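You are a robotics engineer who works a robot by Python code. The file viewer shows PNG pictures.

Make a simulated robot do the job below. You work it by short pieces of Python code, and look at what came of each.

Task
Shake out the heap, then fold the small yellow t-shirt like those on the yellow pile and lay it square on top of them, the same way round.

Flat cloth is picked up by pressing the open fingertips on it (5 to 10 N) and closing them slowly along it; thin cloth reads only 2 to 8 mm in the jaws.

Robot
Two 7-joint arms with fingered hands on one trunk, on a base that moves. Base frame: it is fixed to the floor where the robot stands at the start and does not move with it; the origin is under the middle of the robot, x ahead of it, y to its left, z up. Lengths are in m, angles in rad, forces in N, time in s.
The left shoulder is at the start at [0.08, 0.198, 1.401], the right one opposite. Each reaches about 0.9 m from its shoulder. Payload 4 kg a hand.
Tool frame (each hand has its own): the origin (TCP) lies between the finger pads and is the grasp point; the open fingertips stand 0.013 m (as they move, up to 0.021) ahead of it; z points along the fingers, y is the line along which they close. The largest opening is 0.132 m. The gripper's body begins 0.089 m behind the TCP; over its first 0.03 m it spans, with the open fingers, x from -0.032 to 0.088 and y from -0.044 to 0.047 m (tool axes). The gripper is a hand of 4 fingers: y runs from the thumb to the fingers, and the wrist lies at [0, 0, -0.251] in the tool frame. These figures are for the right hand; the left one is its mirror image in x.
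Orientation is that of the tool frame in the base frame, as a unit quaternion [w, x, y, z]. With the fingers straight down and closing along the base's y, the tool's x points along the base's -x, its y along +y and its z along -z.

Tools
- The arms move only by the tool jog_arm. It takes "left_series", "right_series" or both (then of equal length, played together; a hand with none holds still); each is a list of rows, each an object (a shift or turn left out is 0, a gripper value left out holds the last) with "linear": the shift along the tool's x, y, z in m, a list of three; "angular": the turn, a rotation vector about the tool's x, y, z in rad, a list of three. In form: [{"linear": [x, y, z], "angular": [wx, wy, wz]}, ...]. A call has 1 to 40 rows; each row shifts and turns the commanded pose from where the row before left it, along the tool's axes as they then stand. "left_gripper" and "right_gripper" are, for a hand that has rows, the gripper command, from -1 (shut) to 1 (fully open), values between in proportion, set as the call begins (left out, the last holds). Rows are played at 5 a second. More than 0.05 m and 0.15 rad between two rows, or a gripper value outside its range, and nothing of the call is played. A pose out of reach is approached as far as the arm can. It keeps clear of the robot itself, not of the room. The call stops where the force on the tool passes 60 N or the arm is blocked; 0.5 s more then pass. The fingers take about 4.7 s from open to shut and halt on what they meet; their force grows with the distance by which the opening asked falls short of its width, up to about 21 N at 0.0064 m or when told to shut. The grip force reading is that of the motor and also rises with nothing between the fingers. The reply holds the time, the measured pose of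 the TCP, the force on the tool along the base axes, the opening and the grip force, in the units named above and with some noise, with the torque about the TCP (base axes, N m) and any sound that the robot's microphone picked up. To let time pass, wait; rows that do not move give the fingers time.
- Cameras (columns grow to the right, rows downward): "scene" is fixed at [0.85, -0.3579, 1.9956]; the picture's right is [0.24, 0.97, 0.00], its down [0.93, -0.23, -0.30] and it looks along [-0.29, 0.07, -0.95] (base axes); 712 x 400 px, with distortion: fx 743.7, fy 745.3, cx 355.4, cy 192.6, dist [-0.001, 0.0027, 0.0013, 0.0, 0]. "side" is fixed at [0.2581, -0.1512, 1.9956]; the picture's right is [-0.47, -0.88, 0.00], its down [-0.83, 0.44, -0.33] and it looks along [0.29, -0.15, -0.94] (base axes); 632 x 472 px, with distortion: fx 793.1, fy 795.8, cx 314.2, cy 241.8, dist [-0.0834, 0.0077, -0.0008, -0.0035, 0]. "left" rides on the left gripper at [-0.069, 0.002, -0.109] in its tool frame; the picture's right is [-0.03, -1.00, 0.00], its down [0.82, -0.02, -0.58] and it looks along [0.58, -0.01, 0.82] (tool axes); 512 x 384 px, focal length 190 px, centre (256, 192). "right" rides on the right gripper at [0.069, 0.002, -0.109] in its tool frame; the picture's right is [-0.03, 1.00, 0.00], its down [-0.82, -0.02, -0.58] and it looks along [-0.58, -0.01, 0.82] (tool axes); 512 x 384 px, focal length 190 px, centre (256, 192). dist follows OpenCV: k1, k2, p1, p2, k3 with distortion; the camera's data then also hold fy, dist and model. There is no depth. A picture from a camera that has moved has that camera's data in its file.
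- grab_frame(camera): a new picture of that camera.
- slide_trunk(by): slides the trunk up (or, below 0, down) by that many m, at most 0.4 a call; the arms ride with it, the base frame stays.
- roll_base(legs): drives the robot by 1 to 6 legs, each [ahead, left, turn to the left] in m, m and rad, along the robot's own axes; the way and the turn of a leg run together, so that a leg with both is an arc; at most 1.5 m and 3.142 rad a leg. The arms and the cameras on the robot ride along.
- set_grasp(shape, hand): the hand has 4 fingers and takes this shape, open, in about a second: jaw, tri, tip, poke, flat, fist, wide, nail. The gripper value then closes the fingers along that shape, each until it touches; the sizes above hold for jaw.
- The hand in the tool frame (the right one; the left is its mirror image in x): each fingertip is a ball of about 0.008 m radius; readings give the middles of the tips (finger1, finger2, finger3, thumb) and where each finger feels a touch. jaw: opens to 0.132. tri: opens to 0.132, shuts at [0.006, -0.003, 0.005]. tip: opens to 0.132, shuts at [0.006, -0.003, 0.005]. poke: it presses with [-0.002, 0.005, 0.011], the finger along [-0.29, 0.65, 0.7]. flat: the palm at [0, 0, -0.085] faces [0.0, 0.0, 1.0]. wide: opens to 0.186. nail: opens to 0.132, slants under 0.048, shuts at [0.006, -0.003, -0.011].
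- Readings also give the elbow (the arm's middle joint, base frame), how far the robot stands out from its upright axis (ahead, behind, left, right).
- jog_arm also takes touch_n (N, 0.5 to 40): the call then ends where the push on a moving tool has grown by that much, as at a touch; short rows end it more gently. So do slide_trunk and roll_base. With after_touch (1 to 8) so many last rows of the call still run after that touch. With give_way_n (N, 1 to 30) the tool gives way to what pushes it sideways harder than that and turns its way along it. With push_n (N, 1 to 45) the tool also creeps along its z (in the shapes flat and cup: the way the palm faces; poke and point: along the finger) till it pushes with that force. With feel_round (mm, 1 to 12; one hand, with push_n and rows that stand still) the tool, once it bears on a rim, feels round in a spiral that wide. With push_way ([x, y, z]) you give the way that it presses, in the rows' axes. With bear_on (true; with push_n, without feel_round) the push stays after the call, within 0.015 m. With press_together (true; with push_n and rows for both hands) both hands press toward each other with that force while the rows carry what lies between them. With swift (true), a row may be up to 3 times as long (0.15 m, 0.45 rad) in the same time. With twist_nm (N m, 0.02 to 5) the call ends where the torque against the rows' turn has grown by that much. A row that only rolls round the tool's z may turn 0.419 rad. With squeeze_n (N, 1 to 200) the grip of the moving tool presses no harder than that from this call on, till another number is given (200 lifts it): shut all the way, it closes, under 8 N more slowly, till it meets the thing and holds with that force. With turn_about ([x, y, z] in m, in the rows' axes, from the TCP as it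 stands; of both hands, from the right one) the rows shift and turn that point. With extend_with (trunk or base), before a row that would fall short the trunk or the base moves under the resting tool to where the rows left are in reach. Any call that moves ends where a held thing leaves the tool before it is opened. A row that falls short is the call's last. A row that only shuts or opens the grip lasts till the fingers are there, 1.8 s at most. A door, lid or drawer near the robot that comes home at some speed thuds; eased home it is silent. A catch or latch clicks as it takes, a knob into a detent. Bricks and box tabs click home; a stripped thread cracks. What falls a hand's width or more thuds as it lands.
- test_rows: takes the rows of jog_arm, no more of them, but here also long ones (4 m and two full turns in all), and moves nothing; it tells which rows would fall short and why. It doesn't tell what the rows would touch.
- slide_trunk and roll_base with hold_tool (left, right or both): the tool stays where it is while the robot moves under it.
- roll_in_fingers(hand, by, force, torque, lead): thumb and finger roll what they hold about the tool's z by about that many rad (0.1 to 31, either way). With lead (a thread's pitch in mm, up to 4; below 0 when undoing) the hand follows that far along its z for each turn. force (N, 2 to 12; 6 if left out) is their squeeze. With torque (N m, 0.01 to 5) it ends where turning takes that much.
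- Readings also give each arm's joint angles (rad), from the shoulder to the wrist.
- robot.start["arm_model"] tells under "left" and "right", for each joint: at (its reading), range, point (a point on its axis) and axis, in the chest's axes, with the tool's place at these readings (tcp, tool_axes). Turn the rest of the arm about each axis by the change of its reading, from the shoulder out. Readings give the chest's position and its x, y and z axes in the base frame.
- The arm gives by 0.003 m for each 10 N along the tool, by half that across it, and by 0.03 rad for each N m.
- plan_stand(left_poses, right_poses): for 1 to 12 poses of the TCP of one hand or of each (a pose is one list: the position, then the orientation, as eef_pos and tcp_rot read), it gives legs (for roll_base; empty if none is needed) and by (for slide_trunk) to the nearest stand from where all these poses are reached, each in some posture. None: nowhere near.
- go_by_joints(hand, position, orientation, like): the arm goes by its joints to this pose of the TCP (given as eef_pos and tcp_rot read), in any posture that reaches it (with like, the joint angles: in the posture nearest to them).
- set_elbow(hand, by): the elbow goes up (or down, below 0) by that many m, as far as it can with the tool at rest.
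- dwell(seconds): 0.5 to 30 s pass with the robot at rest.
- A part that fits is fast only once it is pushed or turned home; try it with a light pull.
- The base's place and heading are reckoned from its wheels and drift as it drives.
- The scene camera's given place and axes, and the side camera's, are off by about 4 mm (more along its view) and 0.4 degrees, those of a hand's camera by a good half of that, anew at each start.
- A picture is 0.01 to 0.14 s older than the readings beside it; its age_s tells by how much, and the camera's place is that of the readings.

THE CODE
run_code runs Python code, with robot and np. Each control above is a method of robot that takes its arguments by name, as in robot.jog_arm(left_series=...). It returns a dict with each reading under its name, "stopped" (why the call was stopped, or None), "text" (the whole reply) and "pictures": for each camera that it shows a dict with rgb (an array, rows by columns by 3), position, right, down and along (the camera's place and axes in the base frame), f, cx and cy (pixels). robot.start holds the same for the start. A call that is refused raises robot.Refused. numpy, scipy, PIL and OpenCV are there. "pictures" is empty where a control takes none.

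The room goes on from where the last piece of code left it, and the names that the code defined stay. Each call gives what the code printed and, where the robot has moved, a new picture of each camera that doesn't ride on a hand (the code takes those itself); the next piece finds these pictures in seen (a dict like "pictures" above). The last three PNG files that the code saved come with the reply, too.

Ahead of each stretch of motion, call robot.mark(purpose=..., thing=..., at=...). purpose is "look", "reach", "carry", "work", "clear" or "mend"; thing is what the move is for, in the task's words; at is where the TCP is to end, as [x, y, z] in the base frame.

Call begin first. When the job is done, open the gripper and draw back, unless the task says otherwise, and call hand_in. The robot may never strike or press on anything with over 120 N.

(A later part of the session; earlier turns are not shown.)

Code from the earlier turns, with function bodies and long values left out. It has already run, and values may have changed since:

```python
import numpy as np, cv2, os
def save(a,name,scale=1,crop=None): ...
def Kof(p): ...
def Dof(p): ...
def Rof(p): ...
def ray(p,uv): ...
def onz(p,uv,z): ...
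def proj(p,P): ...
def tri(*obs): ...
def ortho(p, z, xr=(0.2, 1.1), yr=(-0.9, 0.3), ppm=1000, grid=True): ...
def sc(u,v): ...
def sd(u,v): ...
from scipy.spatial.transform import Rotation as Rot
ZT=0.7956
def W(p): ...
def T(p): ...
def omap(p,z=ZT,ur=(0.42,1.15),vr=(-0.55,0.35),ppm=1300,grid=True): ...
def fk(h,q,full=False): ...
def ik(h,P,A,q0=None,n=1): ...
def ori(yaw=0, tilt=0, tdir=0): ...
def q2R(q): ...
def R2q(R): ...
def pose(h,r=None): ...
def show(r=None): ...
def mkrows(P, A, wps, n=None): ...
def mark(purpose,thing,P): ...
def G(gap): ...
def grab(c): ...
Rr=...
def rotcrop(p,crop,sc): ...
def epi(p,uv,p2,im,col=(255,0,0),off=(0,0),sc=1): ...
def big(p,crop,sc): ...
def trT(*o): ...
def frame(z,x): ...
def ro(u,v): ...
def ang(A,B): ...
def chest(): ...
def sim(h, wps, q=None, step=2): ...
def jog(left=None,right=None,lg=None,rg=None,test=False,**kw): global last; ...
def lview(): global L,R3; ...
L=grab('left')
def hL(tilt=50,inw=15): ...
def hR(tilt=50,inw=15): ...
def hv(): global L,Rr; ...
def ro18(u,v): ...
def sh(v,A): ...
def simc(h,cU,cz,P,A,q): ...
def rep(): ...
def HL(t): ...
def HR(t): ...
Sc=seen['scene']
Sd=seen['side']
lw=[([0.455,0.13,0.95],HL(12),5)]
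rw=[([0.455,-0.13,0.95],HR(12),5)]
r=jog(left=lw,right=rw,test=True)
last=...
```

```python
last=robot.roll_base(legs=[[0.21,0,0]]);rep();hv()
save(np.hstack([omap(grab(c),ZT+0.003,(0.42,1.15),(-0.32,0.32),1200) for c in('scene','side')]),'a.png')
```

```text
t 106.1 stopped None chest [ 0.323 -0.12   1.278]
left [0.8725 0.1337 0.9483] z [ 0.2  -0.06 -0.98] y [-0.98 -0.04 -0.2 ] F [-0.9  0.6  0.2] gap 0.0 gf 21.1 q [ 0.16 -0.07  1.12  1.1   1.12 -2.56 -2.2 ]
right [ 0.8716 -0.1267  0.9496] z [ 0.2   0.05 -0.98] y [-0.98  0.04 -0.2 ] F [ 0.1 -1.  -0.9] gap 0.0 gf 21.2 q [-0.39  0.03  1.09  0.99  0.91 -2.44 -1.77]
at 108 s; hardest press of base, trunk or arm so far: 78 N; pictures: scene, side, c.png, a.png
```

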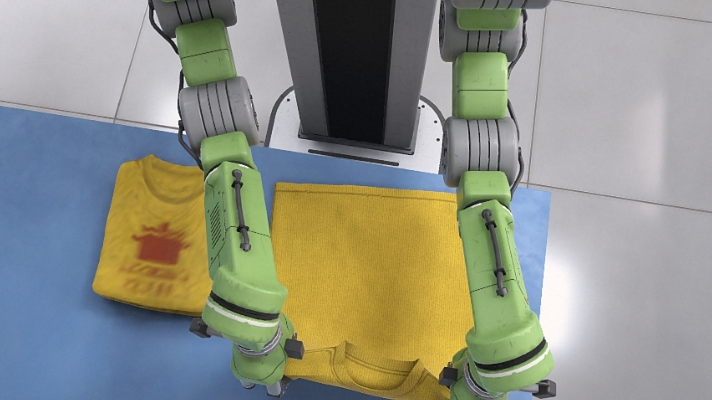

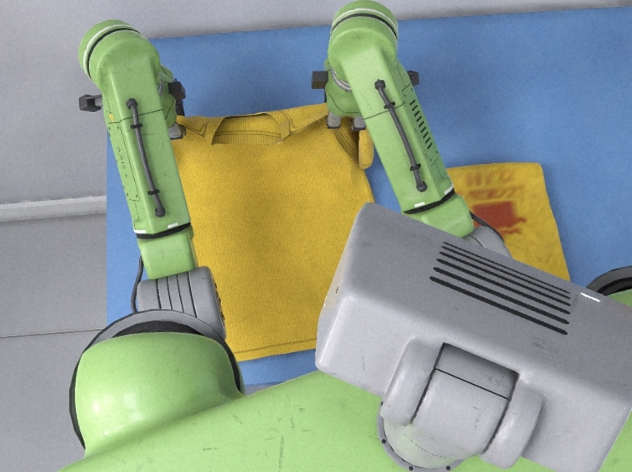

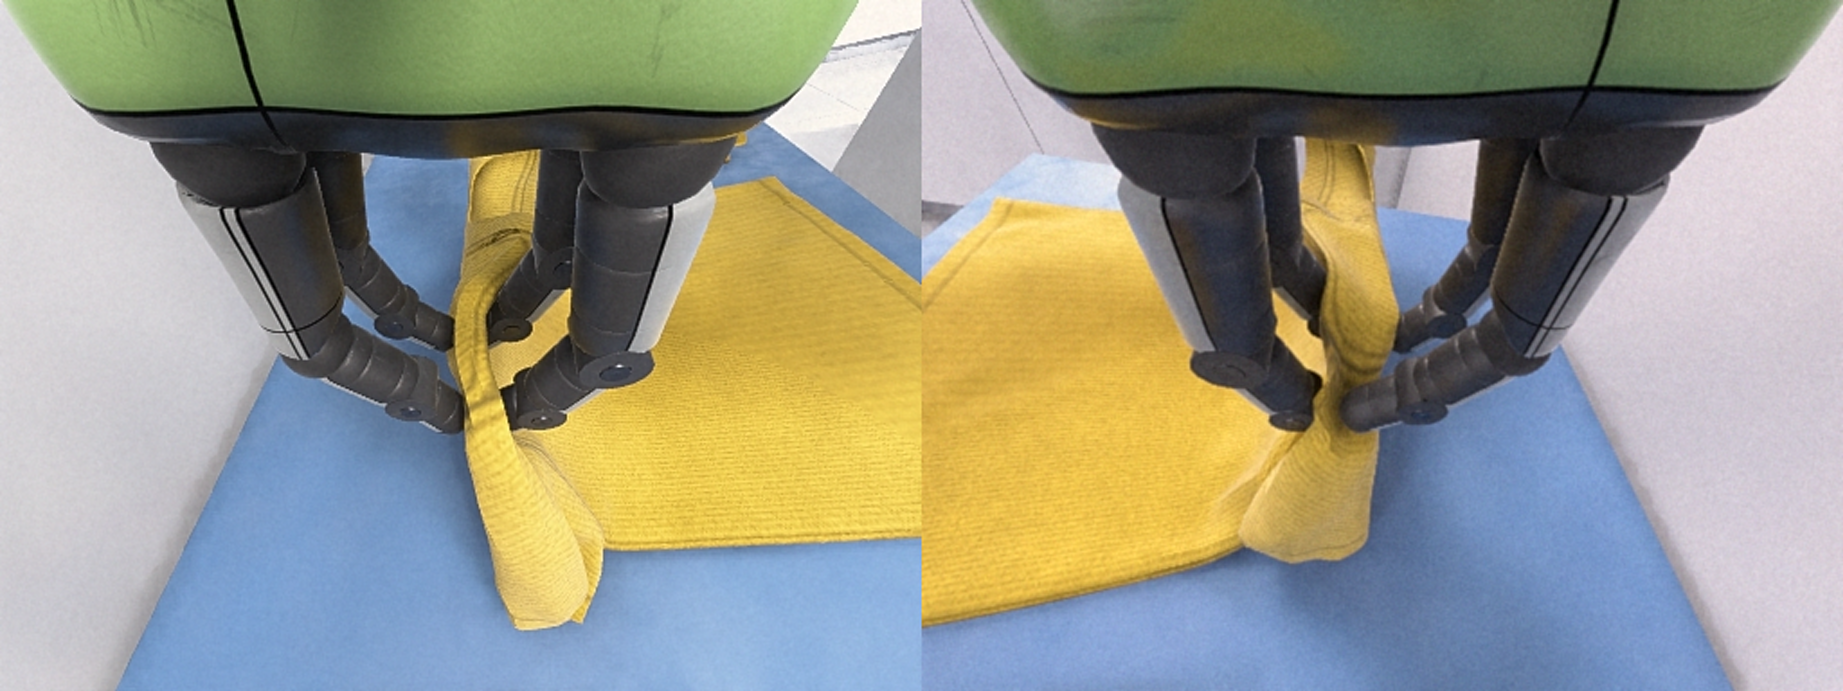

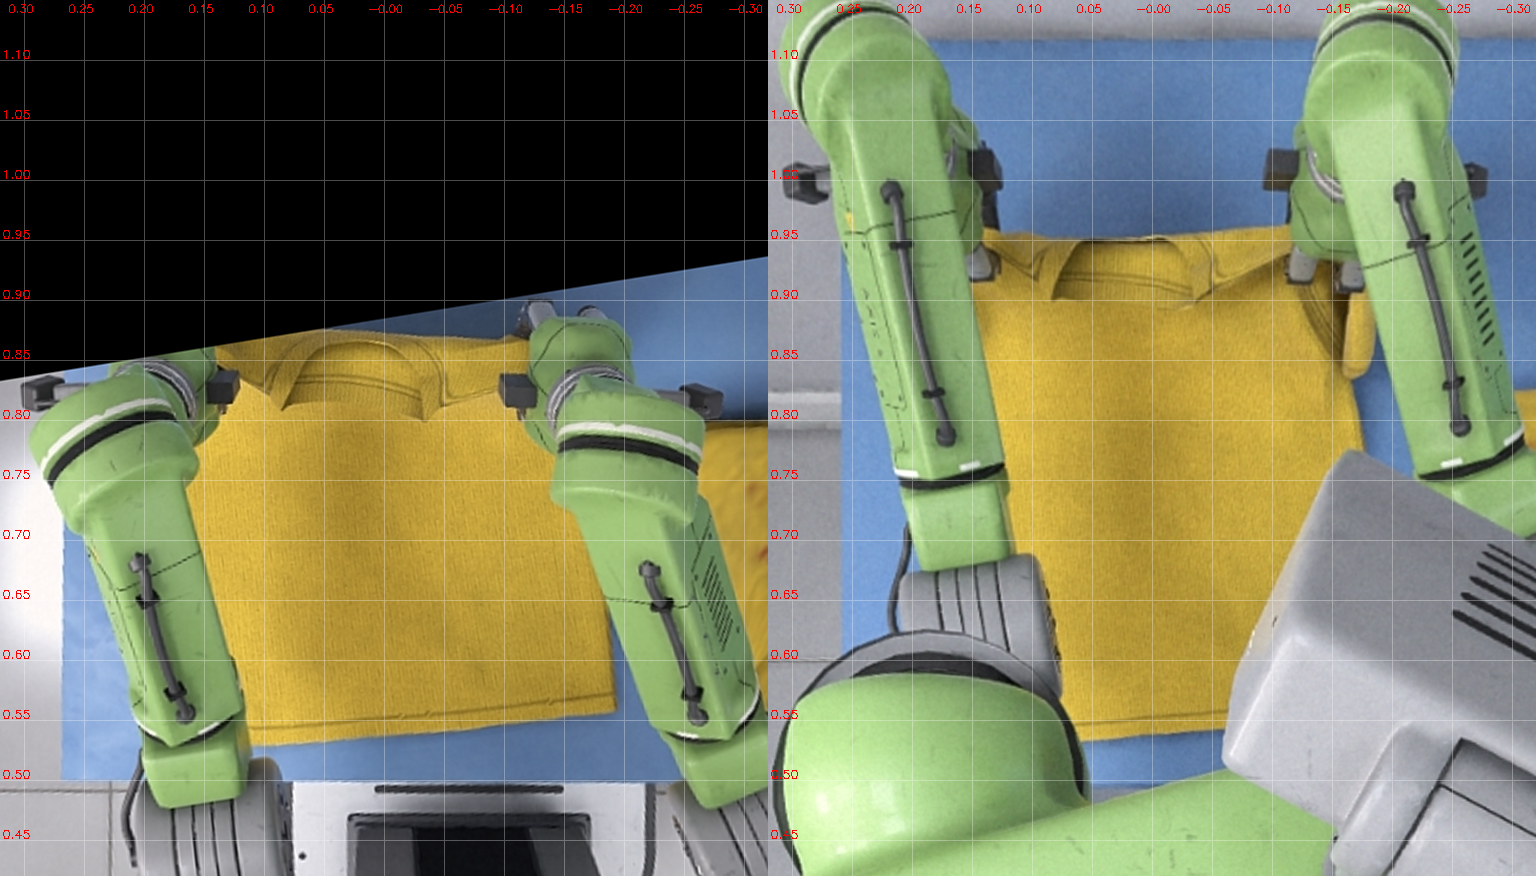

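```python
lw=[([0.925,0.136,0.885],HL(4),5),([0.958,0.138,0.82],HL(0),5)]
rw=[([0.927,-0.123,0.885],HR(4),5),([0.962,-0.121,0.82],HR(0),5)]
sim('left',lw+[([0.995,0.138,0.82],HL(6),3)]);sim('right',rw+[([0.995,-0.121,0.82],HR(6),3)])
r=jog(left=lw,right=rw,test=True)
def tv(ur=(0.42,1.15),vr=(-0.32,0.32),ppm=1200,z=ZT+0.003):
    global Sc,Sd
    Sc=grab('scene');Sd=grab('side')
    save(np.hstack([omap(p,z,ur,vr,ppm) for p in(Sc,Sd)]),'a.png')
if 'every row is in reach' in r['text']:
    mark('carry','small yellow t-shirt',lw[-1][0])
    jog(left=lw,right=rw);hv();tv()
```

```text
left [0.92 0.14 0.88] err 0.000 [ 0.11  0.3   0.75  0.87  0.9  -2.36 -2.36] rad/row 0.029 m/row 0.016
left [0.96 0.14 0.82] err 0.000 [ 0.1   0.6   0.4   0.67  0.69 -2.05 -2.56] rad/row 0.014 m/row 0.015
left [1.   0.14 0.82] err 0.000 [ 0.11  0.69  0.31  0.64  0.63 -1.86 -2.64] rad/row 0.035 m/row 0.012
right [ 0.93 -0.12  0.88] err 0.000 [-0.35  0.44  0.7   0.72  0.79 -2.22 -1.98] rad/row 0.029 m/row 0.017
right [ 0.96 -0.12  0.82] err 0.000 [-0.33  0.83  0.24  0.47  0.6  -1.87 -2.21] rad/row 0.014 m/row 0.015
right [ 1.   -0.12  0.82] err 0.000 [-0.31  0.89  0.16  0.47  0.51 -1.7  -2.28] rad/row 0.035 m/row 0.011
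every row is in reach
t 110.8 stopped None chest [ 0.323 -0.12   1.278]
left [0.957  0.1376 0.8213] z [-0.  0. -1.] y [-1. -0.  0.] F [-1.4  0.2 -0.6] gap 0.0 gf 21.2 q [ 0.1   0.58  0.42  0.69  0.7  -2.07 -2.54]
right [ 0.9619 -0.1208  0.8212] z [-0. -0. -1.] y [-1. -0.  0.] F [ 0.4 -1.2  3. ] gap 0.0 gf 20.9 q [-0.33  0.82  0.26  0.47  0.6  -1.88 -2.2 ]
at 111 s; hardest press of base, trunk or arm so far: 78 N; pictures: scene, side, c.png, a.png
```

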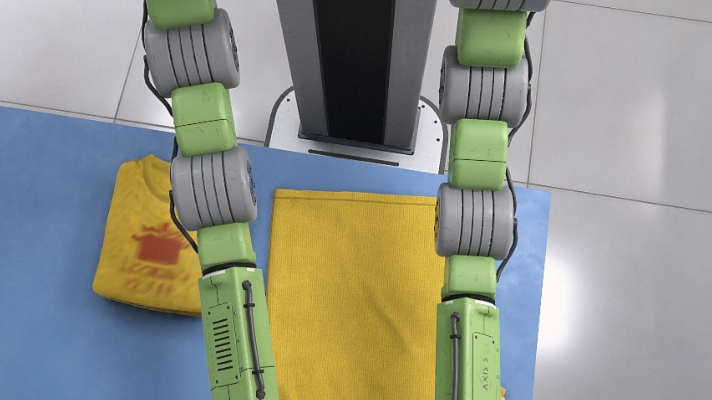

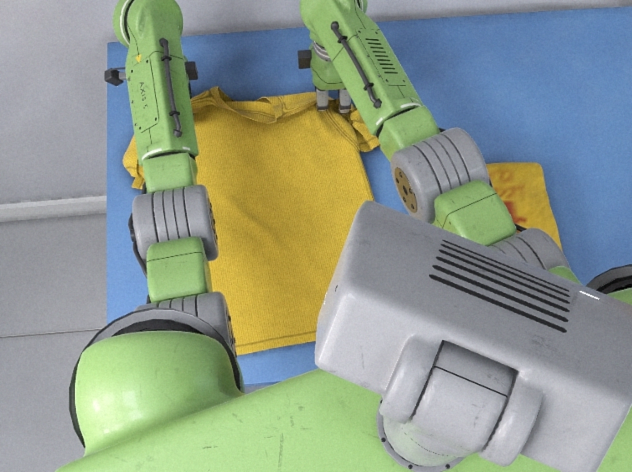

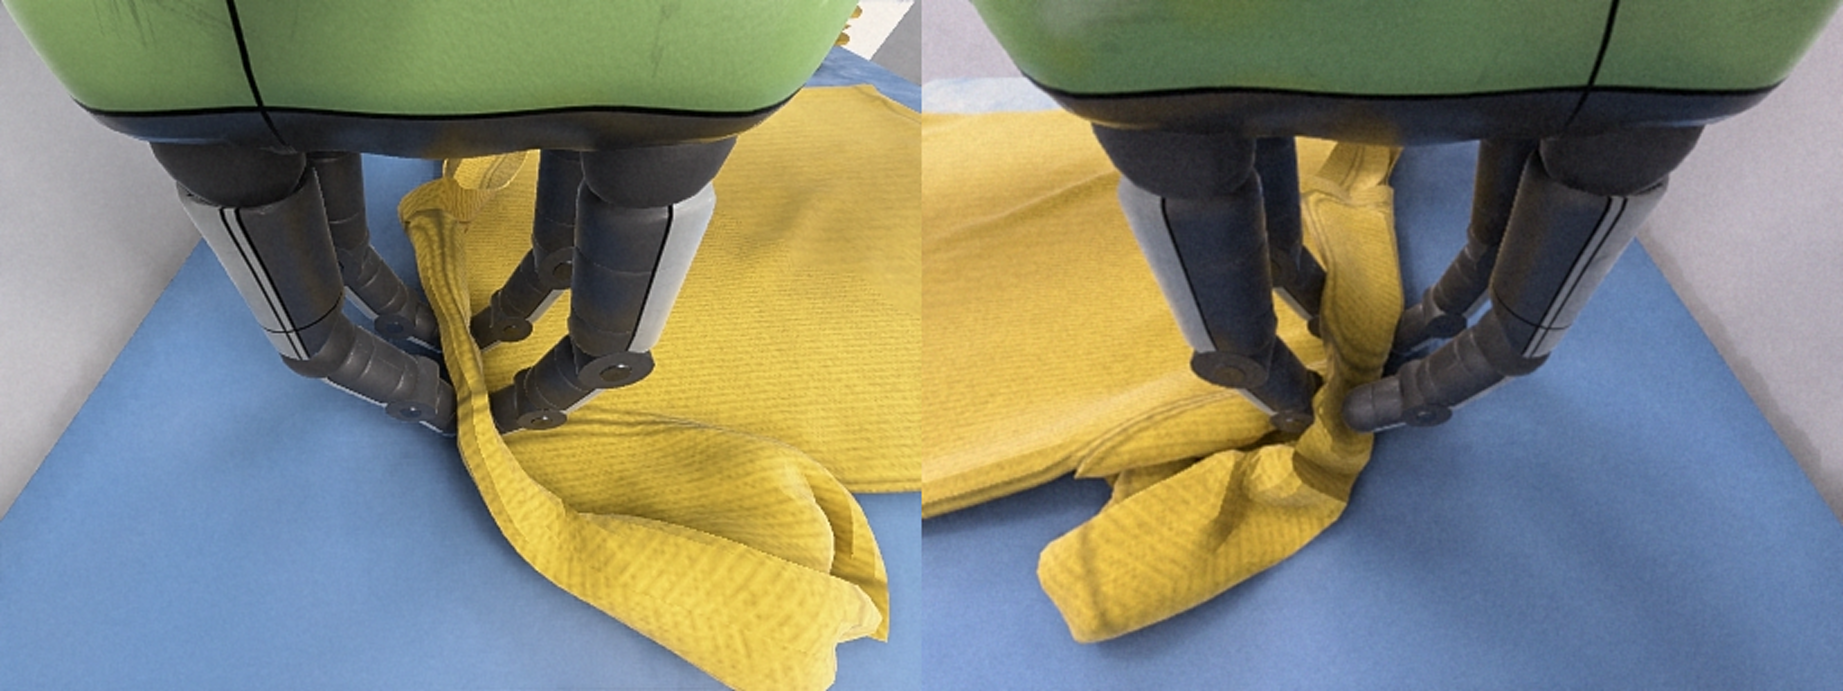

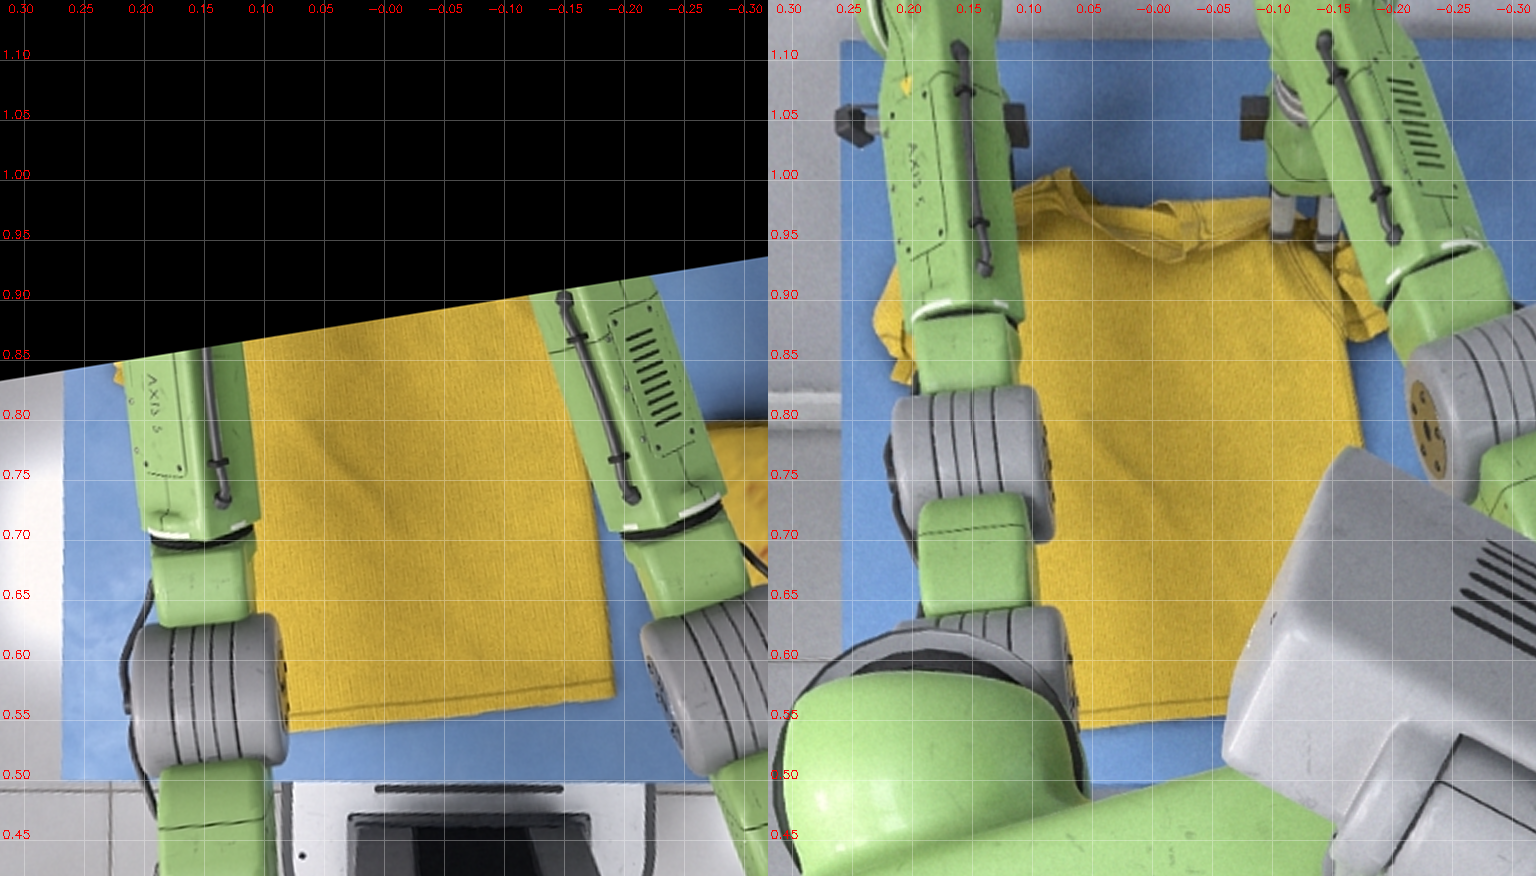

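```python
Pl,Al=pose('left');Pr,Ar=pose('right')
lw=[(Pl+[0,0,-0.002],Al,4),([1.005,0.142,0.825],HL(10),5),([1.02,0.15,0.86],HL(14),2),([0.98,0.19,0.96],HL(10),4)]
rw=[(Pr+[0,0,-0.002],Ar,4),([1.03,-0.118,0.828],HR(18),5),([1.04,-0.125,0.865],HR(20),2),([0.99,-0.20,0.96],HR(12),4)]
sim('left',lw);sim('right',rw)
r=jog(left=lw,right=rw,test=True)
if 'every row is in reach' in r['text']:
    mark('clear','small yellow t-shirt',lw[-1][0])
    jog(left=lw,right=rw,lg=G(0.045),rg=G(0.045));hv();tv()
```

```text
left [0.96 0.14 0.82] err 0.000 [ 0.09  0.59  0.4   0.68  0.69 -2.05 -2.55] rad/row 0.000 m/row 0.001
left [1.   0.14 0.82] err 0.000 [ 0.12  0.65  0.32  0.69  0.63 -1.82 -2.67] rad/row 0.036 m/row 0.010
left [1.02 0.15 0.86] err 0.000 [ 0.14  0.64  0.38  0.73  0.68 -1.85 -2.66] rad/row 0.035 m/row 0.019
left [0.98 0.19 0.96] err 0.000 [ 0.21  0.55  0.71  0.72  0.93 -2.31 -2.46] rad/row 0.018 m/row 0.029
right [ 0.96 -0.12  0.82] err 0.000 [-0.33  0.84  0.24  0.45  0.59 -1.86 -2.22] rad/row 0.000 m/row 0.001
right [ 1.03 -0.12  0.83] err 0.000 [-0.3   0.75  0.23  0.62  0.44 -1.54 -2.32] rad/row 0.065 m/row 0.014
right [ 1.04 -0.12  0.86] err 0.000 [-0.29  0.72  0.31  0.68  0.48 -1.62 -2.3 ] rad/row 0.018 m/row 0.019
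right [ 0.99 -0.2   0.96] err 0.000 [-0.18  0.52  0.73  0.74  0.81 -2.23 -2.11] rad/row 0.035 m/row 0.033
every row is in reach
t 114.9 stopped None chest [ 0.323 -0.12   1.278]
left [0.9798 0.1899 0.9595] z [ 0.17 -0.05 -0.98] y [-0.98 -0.03 -0.17] F [-0.6 -0.2 -0.7] gap 0.0455 gf 0.0 q [ 0.22  0.54  0.71  0.75  0.95 -2.32 -2.46]
right [ 0.9886 -0.2012  0.959 ] z [ 0.21  0.06 -0.98] y [-0.98  0.05 -0.21] F [ 0.4  0.1 -1.5] gap 0.0453 gf 0.1 q [-0.18  0.5   0.73  0.78  0.82 -2.25 -2.1 ]
at 115 s; hardest press of base, trunk or arm so far: 78 N; pictures: scene, side, c.png, a.png
```

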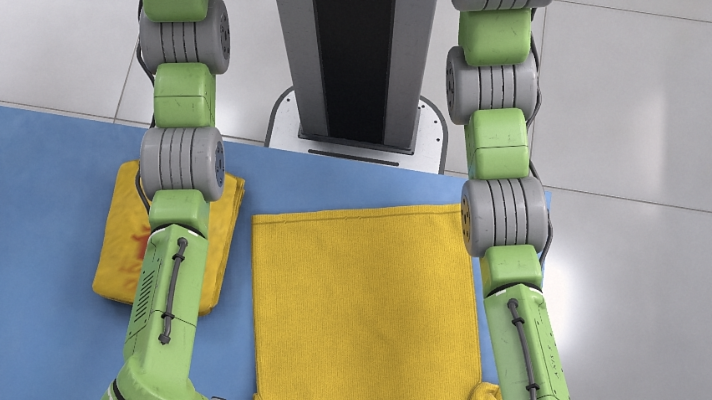

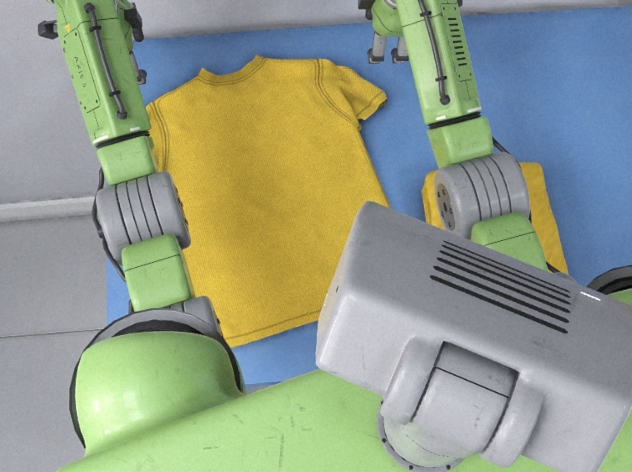

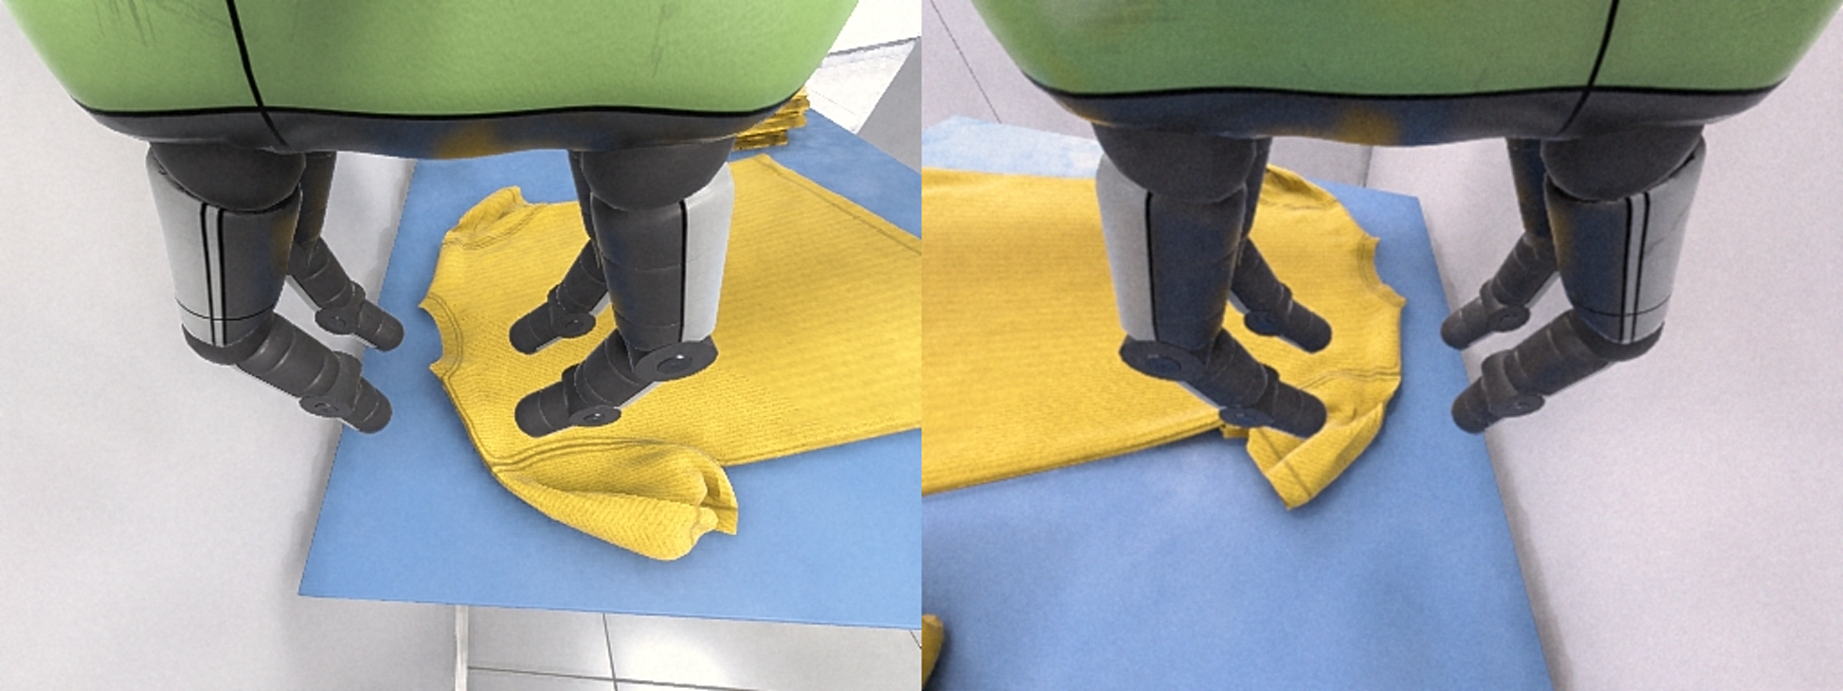

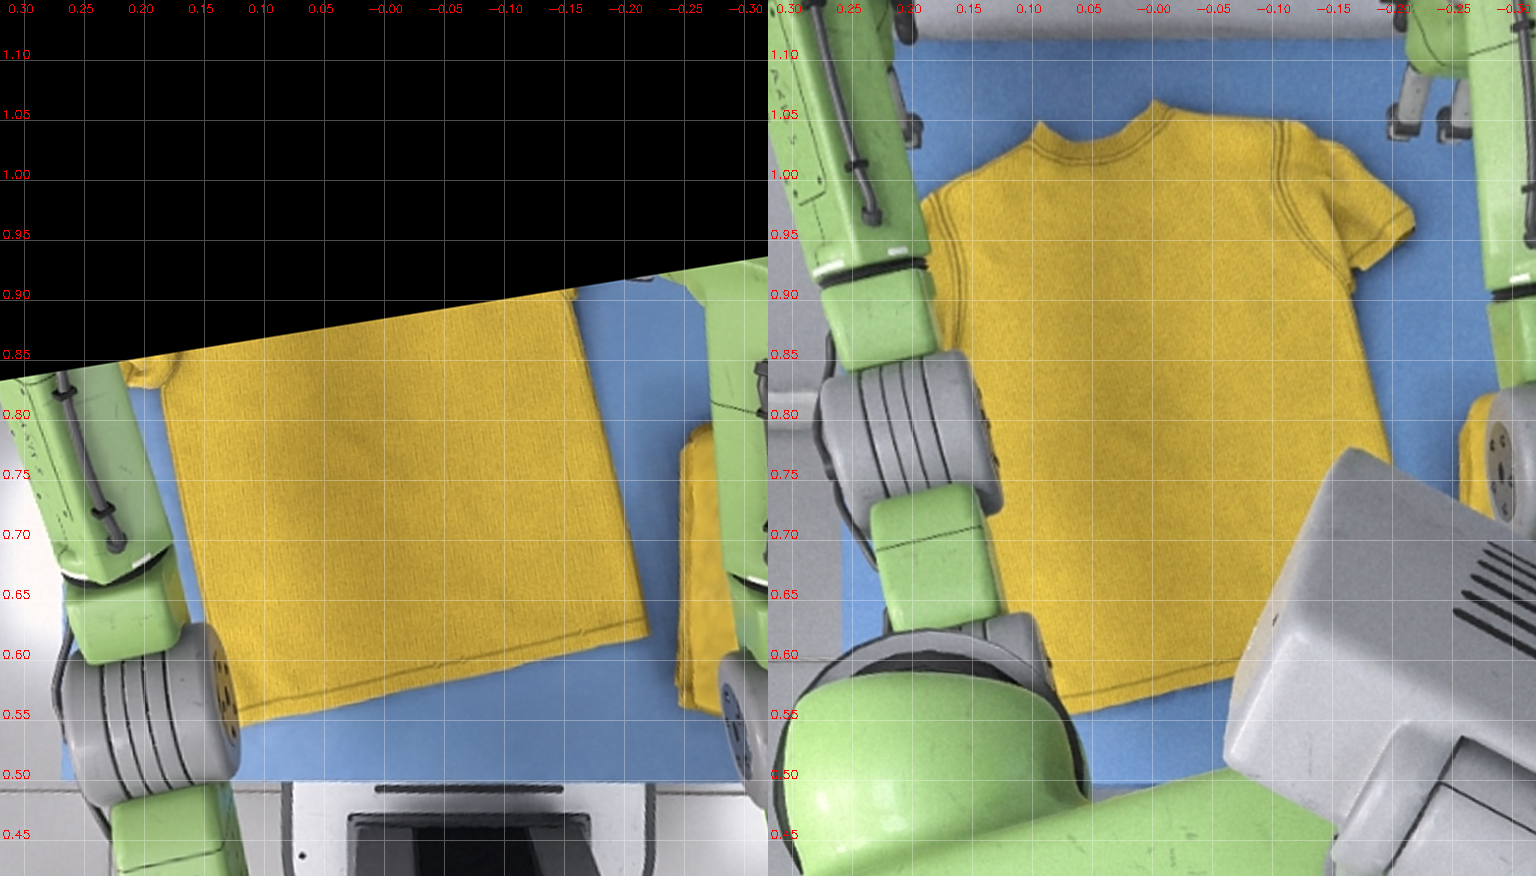

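```python
save(np.hstack([omap(L,ZT+0.004,(0.76,1.08),(0.05,0.30),3000),omap(Rr,ZT+0.004,(0.80,1.12),(-0.28,-0.03),3000)]),'a.png')
save(np.hstack([rotcrop(L,(250,215,430,330),5),rotcrop(Rr,(140,190,290,305),5)]),'b.png')
save(np.hstack([omap(Sd,ZT+0.004,(0.80,1.12),(-0.28,-0.03),3000),omap(L,ZT+0.003,(0.48,1.12),(-0.3,0.3),1500)[:960]]),'c.png')
```

```text
Traceback (most recent call last):
  File "code50", line 4, in <module>
    save(np.hstack([omap(Sd,ZT+0.004,(0.80,1.12),(-0.28,-0.03),3000),omap(L,ZT+0.003,(0.48,1.12),(-0.3,0.3),1500)[:960]]),'c.png')
         ~~~~~~~~~^^^^^^^^^^^^^^^^^^^^^^^^^^^^^^^^^^^^^^^^^^^^^^^^^^^^^^^^^^^^^^^^^^^^^^^^^^^^^^^^^^^^^^^^^^^^^^^^^^^^^^^
ValueError: all the input array dimensions except for the concatenation axis must match exactly, but along dimension 0, the array at index 0 has size 961 and the array at index 1 has size 960
at 115 s; hardest press of base, trunk or arm so far: 78 N; pictures: a.png, b.png
```

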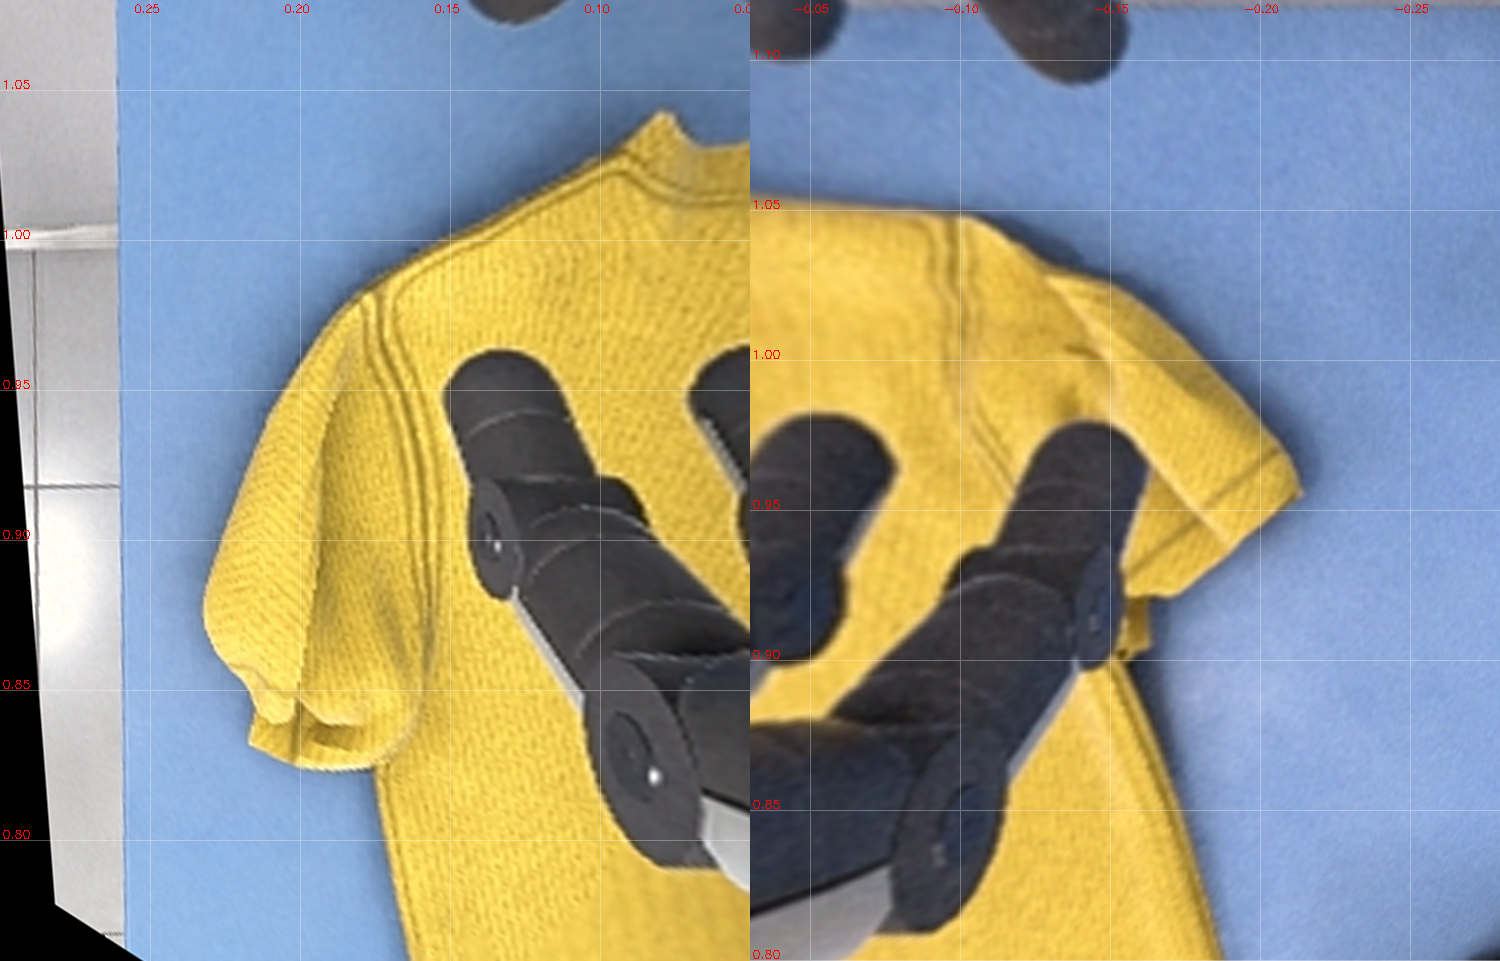

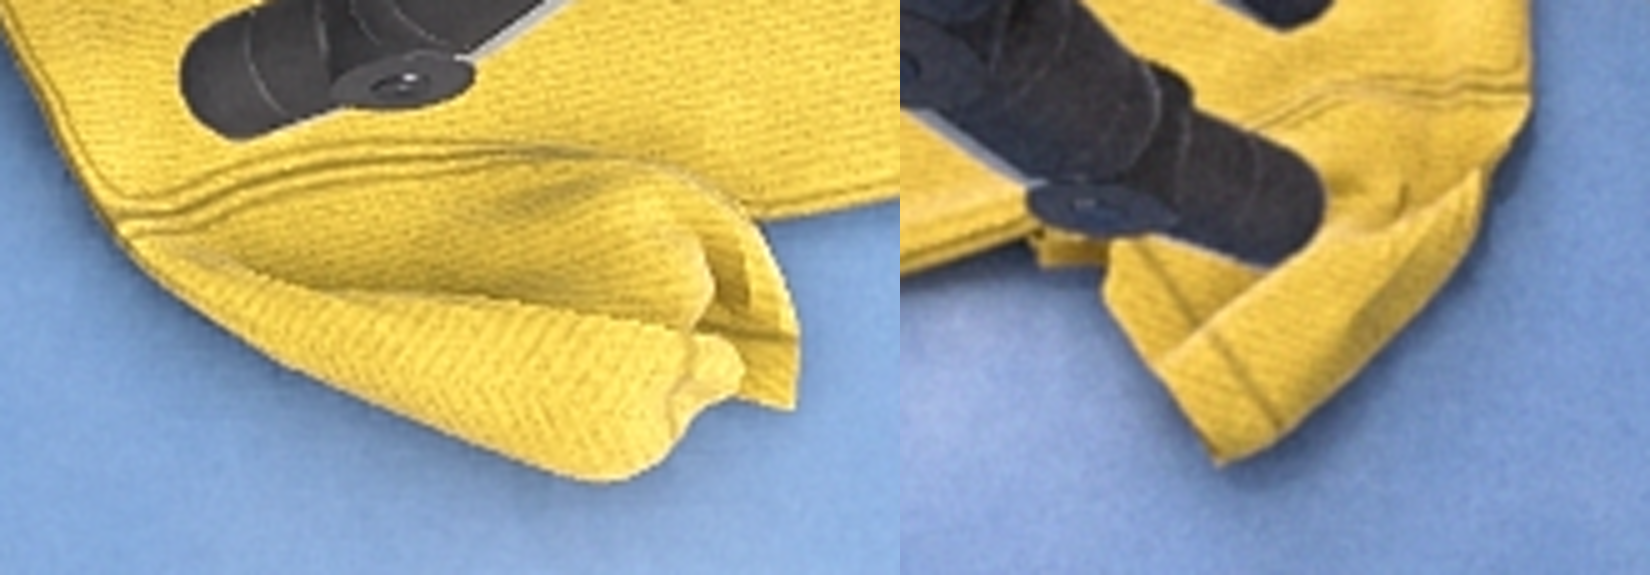

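```python
SO=np.array([0.5815,-0.051]);SA=np.radians(11.7)
def SP(a,b,z): return np.array([SO[0]+a*np.cos(SA)-b*np.sin(SA),SO[1]+a*np.sin(SA)+b*np.cos(SA),z])
def SI(P):
    d=np.array(P[:2])-SO;return np.array([d[0]*np.cos(SA)+d[1]*np.sin(SA),-d[0]*np.sin(SA)+d[1]*np.cos(SA)])
def caps(h,q,c,C):
    P,A,pts=fk(h,q,True);pts=c+pts@C.T;P=c+C@P;A=C@A;sx=1 if h=='right' else -1
    segs=[(pts[1],pts[2],0.075),(pts[2],pts[3],0.075),(pts[3],pts[4],0.06),(pts[4],pts[5],0.055),(pts[5],pts[6],0.06),(pts[6],P-0.11*A[:,2],0.055),(P-0.06*A[:,2],P-0.02*A[:,2],0.055),(P+A@[sx*0.075,0,-0.109],P+A@[sx*0.04,0,-0.14],0.022)]
    X=[];r=[]
    for a,b,rr in segs:
        for t in np.linspace(0,1,5):X.append(a+(b-a)*t);r.append(rr)
    return np.array(X),np.array(r)
def clear(ql,qr,c,C):
    X,r=caps('left',ql,c,C);Y,s_=caps('right',qr,c,C)
    return (np.linalg.norm(X[:,None]-Y[None],axis=2)-r[:,None]-s_[None]).min()
def elb(h,q): # j3 point in chest frame: x, |y|
    p=fk(h,q,True)[2][2];return np.array([p[0],abs(p[1])])
def evalfold(side,base,tilt,azf,yawn,nt=0,verbose=False):
    c=np.array([base[0],base[1],base[3]]);C=Rot.from_euler('z',base[2],degrees=True).as_matrix()
    near='left' if side>0 else 'right';far='right' if side>0 else 'left'
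    N=[SP(0.03,side*0.166,0.808),SP(0.03,side*0.1,0.86),SP(0.03,side*0.03,0.82)]
    F=[SP(0.35,side*0.22,0.815),SP(0.36,side*0.1,0.90),SP(0.36,-side*0.035,0.83)]
    qn=np.array([0,-0.5,1.1,1.2,1.0,-2.4,-1.2]);qf=np.array([-0.4,0.5,0.5,0.6,0.6,-1.8,-1.5]);out=[]
    for n,f in zip(N,F):
        e1,qn=ik(near,C.T@(n-c),C.T@ori(yawn,nt,11.7),qn);e2,qf=ik(far,C.T@(f-c),C.T@ori(azf,tilt,azf),qf)
        ql,qr=(qn,qf) if side>0 else (qf,qn)
        out.append((e1,e2,clear(ql,qr,c,C),*elb(near,qn)))
        if verbose:print(np.round(out[-1],3),qn.round(2),qf.round(2))
    o=np.array(out);return o[:,0].max().round(3),o[:,1].max().round(3),o[:,2].min().round(3),o[:,3].min().round(3),o[:,4].min().round(3)
for base in([0.323,-0.12,0,1.28],[0.323,-0.12,0,1.35],[0.323,-0.12,10,1.33],[0.32,-0.08,10,1.33],[0.32,-0.10,20,1.33]):
  for tilt in(25,40):
    print(base,tilt,'L',*evalfold(1,base,tilt,35,11.7),' R',*evalfold(-1,base,tilt,-15,11.7))
```

```text
[0.323, -0.12, 0, 1.28] 25 L 0.06 0.021 -0.021 -0.045 0.209  R 0.0 0.198 -0.017 -0.038 0.248
[0.323, -0.12, 0, 1.28] 40 L 0.06 0.0 -0.032 -0.045 0.209  R 0.0 0.122 -0.019 -0.038 0.248
[0.323, -0.12, 0, 1.35] 25 L 0.081 0.046 -0.047 0.035 0.205  R 0.0 0.126 -0.002 -0.027 0.243
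[0.323, -0.12, 0, 1.35] 40 L 0.081 0.021 -0.06 0.035 0.205  R 0.0 0.14 0.006 -0.027 0.243
[0.323, -0.12, 10, 1.33] 25 L 0.066 0.012 -0.028 0.027 0.208  R 0.0 0.12 -0.003 -0.05 0.227
[0.323, -0.12, 10, 1.33] 40 L 0.066 0.0 -0.036 0.027 0.208  R 0.0 0.12 0.002 -0.05 0.227
[0.32, -0.08, 10, 1.33] 25 L 0.043 0.0 -0.025 0.03 0.209  R 0.0 0.118 -0.001 -0.056 0.205
[0.32, -0.08, 10, 1.33] 40 L 0.043 0.0 -0.025 0.03 0.209  R 0.0 0.134 0.009 -0.056 0.205
[0.32, -0.1, 20, 1.33] 25 L 0.052 0.0 -0.02 0.04 0.195  R 0.0 0.124 0.003 -0.068 0.184
[0.32, -0.1, 20, 1.33] 40 L 0.052 0.0 -0.022 0.04 0.195  R 0.0 0.086 0.007 -0.068 0.184
at 115 s; hardest press of base, trunk or arm so far: 78 N; pictures: none, as the robot has not moved
```

```python
import time
def evalfold(side,base,tilt=0,verbose=False):
    c=np.array([base[0],base[1],base[3]]);C=Rot.from_euler('z',base[2],degrees=True).as_matrix()
    N=[SP(0.03,side*0.166,0.808),SP(0.03,side*0.1,0.86),SP(0.03,side*0.03,0.82)]
    F=[SP(0.35,side*0.22,0.815),SP(0.36,side*0.1,0.90),SP(0.36,-side*0.035,0.83)]
    qn=np.array([-0.4,-0.3,1.0,1.1,0.9,-2.3,-0.8]);qf=np.array([0.2,0.4,0.6,0.7,0.7,-2.1,-0.5]);out=[]
    for n,f in zip(N,F):
        e1,qn=ik('left',C.T@(n-c),C.T@ori(11.7),qn);e2,qf=ik('right',C.T@(f-c),C.T@ori(11.7,tilt,11.7),qf)
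        out.append((e1,e2,clear(qn,qf,c,C),*elb('left',qn),*elb('right',qf)))
        if verbose:print(np.round(out[-1],3),qn.round(2),qf.round(2))
    o=np.array(out);return np.r_[o[:,:2].max(0),o[:,2:].min(0)].round(3)
t0=time.time()
for hd in(45,60,75):
  for V in(-0.25,-0.33):
    base=[0.33,V,hd,1.30];print('L',base,evalfold(1,base))
  for V in(-0.42,-0.50):
    base=[0.33,V,hd,1.30];print('R',base,evalfold(-1,base))
print(time.time()-t0)
```

```text
L [0.33, -0.25, 45, 1.3] [ 0.     0.051  0.085 -0.01   0.224  0.231  0.161]
L [0.33, -0.33, 45, 1.3] [0.    0.103 0.066 0.005 0.205 0.23  0.152]
R [0.33, -0.42, 45, 1.3] [0.    0.061 0.045 0.016 0.224 0.152 0.17 ]
R [0.33, -0.5, 45, 1.3] [0.    0.112 0.064 0.029 0.206 0.207 0.161]
L [0.33, -0.25, 60, 1.3] [0.    0.078 0.083 0.036 0.218 0.228 0.205]
L [0.33, -0.33, 60, 1.3] [0.    0.062 0.088 0.051 0.198 0.236 0.195]
R [0.33, -0.42, 60, 1.3] [0.    0.022 0.022 0.059 0.208 0.112 0.215]
R [0.33, -0.5, 60, 1.3] [0.    0.071 0.062 0.074 0.189 0.151 0.206]
L [0.33, -0.25, 75, 1.3] [0.    0.    0.02  0.072 0.19  0.076 0.194]
L [0.33, -0.33, 75, 1.3] [0.    0.068 0.085 0.085 0.164 0.208 0.242]
R [0.33, -0.42, 75, 1.3] [ 0.     0.    -0.008  0.087  0.172  0.09   0.21 ]
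R [0.33, -0.5, 75, 1.3] [0.    0.037 0.035 0.102 0.149 0.115 0.229]
1.3156259059906006
at 115 s; hardest press of base, trunk or arm so far: 78 N; pictures: none, as the robot has not moved
```

```python
evalfold(1,[0.33,-0.25,60,1.3],0,True);evalfold(-1,[0.33,-0.5,60,1.3],0,True)
for cz in(1.22,1.28):
 for tilt in(0,15):
  for side,bs in((1,[(0.36,-0.18,40),(0.36,-0.2,50),(0.36,-0.24,60)]),(-1,[(0.36,-0.42,45),(0.36,-0.46,50),(0.36,-0.48,60)])):
    for b in bs: print(side,b,cz,tilt,evalfold(side,[*b,cz],tilt))
```

```text
[0.    0.012 0.083 0.047 0.218 0.234 0.205] [-0.56 -0.22  1.19  0.67  0.67 -2.02  1.96] [ 0.06  1.2  -0.21  0.33  0.46 -1.55 -0.33]
[0.    0.048 0.125 0.036 0.235 0.241 0.234] [-0.71 -0.33  1.41  0.67  0.76 -2.17  2.2 ] [ 0.23  1.63 -0.45  0.03  0.46 -1.57 -0.49]
[0.    0.078 0.132 0.044 0.241 0.228 0.27 ] [-0.88 -0.33  1.32  0.66  0.68 -2.04  2.29] [ 0.46  1.49 -0.45  0.03  0.42 -1.46 -0.76]
[0.    0.    0.062 0.074 0.203 0.151 0.226] [-0.77 -0.03  1.08  0.57  0.65 -1.98  2.15] [ 0.39  0.49  0.49  0.63  0.65 -1.97 -0.47]
[0.    0.    0.075 0.076 0.2   0.215 0.226] [-0.63 -0.01  1.19  0.55  0.74 -2.14  2.1 ] [ 0.22  0.99  0.21  0.38  0.63 -1.93 -0.32]
[0.    0.071 0.079 0.096 0.189 0.237 0.206] [-0.5   0.12  0.98  0.52  0.66 -1.99  1.88] [ 0.06  1.25 -0.21  0.33  0.42 -1.45 -0.37]
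1 (0.36, -0.18, 40) 1.22 0 [ 0.     0.     0.052 -0.051  0.25   0.086  0.155]
1 (0.36, -0.2, 50) 1.22 0 [ 0.     0.     0.05  -0.024  0.253  0.069  0.181]
1 (0.36, -0.24, 60) 1.22 0 [0.    0.    0.055 0.014 0.238 0.066 0.19 ]
-1 (0.36, -0.42, 45) 1.22 0 [ 0.     0.031  0.052 -0.002  0.229  0.123  0.164]
-1 (0.36, -0.46, 50) 1.22 0 [0.    0.043 0.065 0.014 0.22  0.13  0.174]
-1 (0.36, -0.48, 60) 1.22 0 [0.    0.03  0.061 0.045 0.209 0.113 0.202]
1 (0.36, -0.18, 40) 1.22 15 [ 0.     0.     0.041 -0.051  0.25   0.057  0.16 ]
1 (0.36, -0.2, 50) 1.22 15 [ 0.     0.     0.043 -0.024  0.253  0.043  0.179]
1 (0.36, -0.24, 60) 1.22 15 [0.    0.    0.047 0.014 0.238 0.042 0.182]
-1 (0.36, -0.42, 45) 1.22 15 [ 0.     0.     0.038 -0.002  0.229  0.088  0.154]
-1 (0.36, -0.46, 50) 1.22 15 [0.    0.012 0.045 0.014 0.22  0.095 0.162]
-1 (0.36, -0.48, 60) 1.22 15 [0.    0.    0.043 0.045 0.209 0.083 0.191]
1 (0.36, -0.18, 40) 1.28 0 [ 0.     0.088  0.084 -0.045  0.248  0.228  0.15 ]
1 (0.36, -0.2, 50) 1.28 0 [ 0.     0.     0.051 -0.017  0.249  0.075  0.179]
1 (0.36, -0.24, 60) 1.28 0 [0.    0.    0.056 0.014 0.234 0.072 0.193]
-1 (0.36, -0.42, 45) 1.28 0 [ 0.     0.043  0.053 -0.007  0.231  0.128  0.164]
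-1 (0.36, -0.46, 50) 1.28 0 [0.    0.055 0.066 0.013 0.22  0.135 0.174]
-1 (0.36, -0.48, 60) 1.28 0 [0.    0.041 0.062 0.049 0.207 0.118 0.202]
1 (0.36, -0.18, 40) 1.28 15 [ 0.     0.     0.041 -0.045  0.248  0.061  0.158]
1 (0.36, -0.2, 50) 1.28 15 [ 0.     0.     0.043 -0.017  0.249  0.047  0.178]
1 (0.36, -0.24, 60) 1.28 15 [0.    0.    0.047 0.014 0.234 0.046 0.183]
-1 (0.36, -0.42, 45) 1.28 15 [ 0.     0.012  0.043 -0.007  0.231  0.09   0.154]
-1 (0.36, -0.46, 50) 1.28 15 [0.    0.025 0.051 0.013 0.22  0.097 0.163]
-1 (0.36, -0.48, 60) 1.28 15 [0.    0.011 0.049 0.049 0.207 0.085 0.191]
at 115 s; hardest press of base, trunk or arm so far: 78 N; pictures: none, as the robot has not moved
```

```python
c0,C0=chest()
print('column foot',[(T(onz(Sc,uv,0.27))-c0).round(3)[:2] for uv in((299,137),(414,153))])
Y=11.7
def evalp(base,N,F,verbose=True):
    c=np.array([base[0],base[1],base[3]]);C=Rot.from_euler('z',base[2],degrees=True).as_matrix()
    qn=np.array([-0.6,-0.2,1.1,0.7,0.7,-2.1,-1.0]);qf=np.array([0.2,0.2,0.7,0.8,0.7,-2.1,-0.5]);out=[]
    for (n,An),(f,Af) in zip(N,F):
        e1,qn=ik('left',C.T@(n-c),C.T@An,qn);e2,qf=ik('right',C.T@(f-c),C.T@Af,[qf[0],0.3,0.6,0.7,*qf[4:]])
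        zmin=min((lambda X,r:(X[:25,2]-r[:25]).min())(*caps(h,q,c,C)) for h,q in(('left',qn),('right',qf)))
        print('  e %.3f %.3f clear %.3f zmin %.2f'%(e1,e2,clear(qn,qf,c,C),zmin),elb('left',qn).round(2),elb('right',qf).round(2),qn.round(2),qf.round(2))
NR=[(SP(0.03,-0.153,0.81),ori(Y+180)),(SP(0.03,-0.1,0.855),ori(Y+180,15,Y-90)),(SP(0.03,-0.04,0.825),ori(Y+180,35,Y-90))]
FR=[(SP(0.346,-0.208,0.81),ori(Y)),(SP(0.355,-0.1,0.90),ori(Y,8,Y)),(SP(0.36,0.04,0.83),ori(Y,20,Y+15))]
for b in([0.36,-0.45,52,1.278],[0.37,-0.43,55,1.278],[0.37,-0.41,50,1.278]):
    print(b);evalp(b,NR,FR)
```

```text
column foot [array([-0.051, -0.124]), array([-0.054,  0.164])]
[0.36, -0.45, 52, 1.278]
  e 0.000 0.000 clear 0.066 zmin 0.93 [0.03 0.24] [0.13 0.21] [-0.73 -0.39  1.29  0.83  0.75 -2.15 -0.8 ] [ 0.23  0.29  0.69  0.73  0.73 -2.12 -0.37]
  e 0.000 0.000 clear 0.106 zmin 0.97 [0.02 0.22] [0.16 0.2 ] [-0.44 -0.36  1.42  0.71  1.12 -2.33 -0.92] [ 0.03  0.5   0.68  0.67  0.66 -2.16 -0.16]
  e 0.000 0.000 clear 0.128 zmin 0.91 [0.07 0.2 ] [0.22 0.17] [-0.15 -0.02  1.14  0.44  1.43 -2.39 -1.15] [-0.17  1.    0.04  0.42  0.19 -1.4  -0.25]
[0.37, -0.43, 55, 1.278]
  e 0.000 0.000 clear 0.056 zmin 0.93 [0.03 0.25] [0.1 0.2] [-0.81 -0.41  1.31  0.83  0.75 -2.15 -0.76] [ 0.31  0.14  0.79  0.83  0.77 -2.19 -0.36]
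  e 0.000 0.000 clear 0.100 zmin 0.97 [0.02 0.23] [0.13 0.2 ] [-0.52 -0.39  1.44  0.73  1.12 -2.32 -0.89] [ 0.1   0.33  0.8   0.78  0.73 -2.26 -0.12]
  e 0.000 0.000 clear 0.121 zmin 0.91 [0.07 0.2 ] [0.18 0.18] [-0.22 -0.08  1.18  0.47  1.44 -2.38 -1.13] [-0.11  0.67  0.33  0.63  0.27 -1.6  -0.21]
[0.37, -0.41, 50, 1.278]
  e 0.000 0.000 clear 0.053 zmin 0.93 [0.02 0.26] [0.1 0.2] [-0.8  -0.5   1.35  0.89  0.75 -2.16 -0.69] [ 0.23  0.16  0.78  0.82  0.77 -2.18 -0.37]
  e 0.000 0.000 clear 0.098 zmin 0.97 [0.   0.24] [0.13 0.2 ] [-0.48 -0.53  1.49  0.83  1.12 -2.32 -0.84] [ 0.02  0.34  0.79  0.78  0.73 -2.26 -0.14]
  e 0.000 0.000 clear 0.120 zmin 0.91 [0.04 0.21] [0.18 0.18] [-0.16 -0.25  1.28  0.57  1.46 -2.39 -1.08] [-0.19  0.67  0.32  0.63  0.28 -1.59 -0.22]
at 115 s; hardest press of base, trunk or arm so far: 78 N; pictures: none, as the robot has not moved
```

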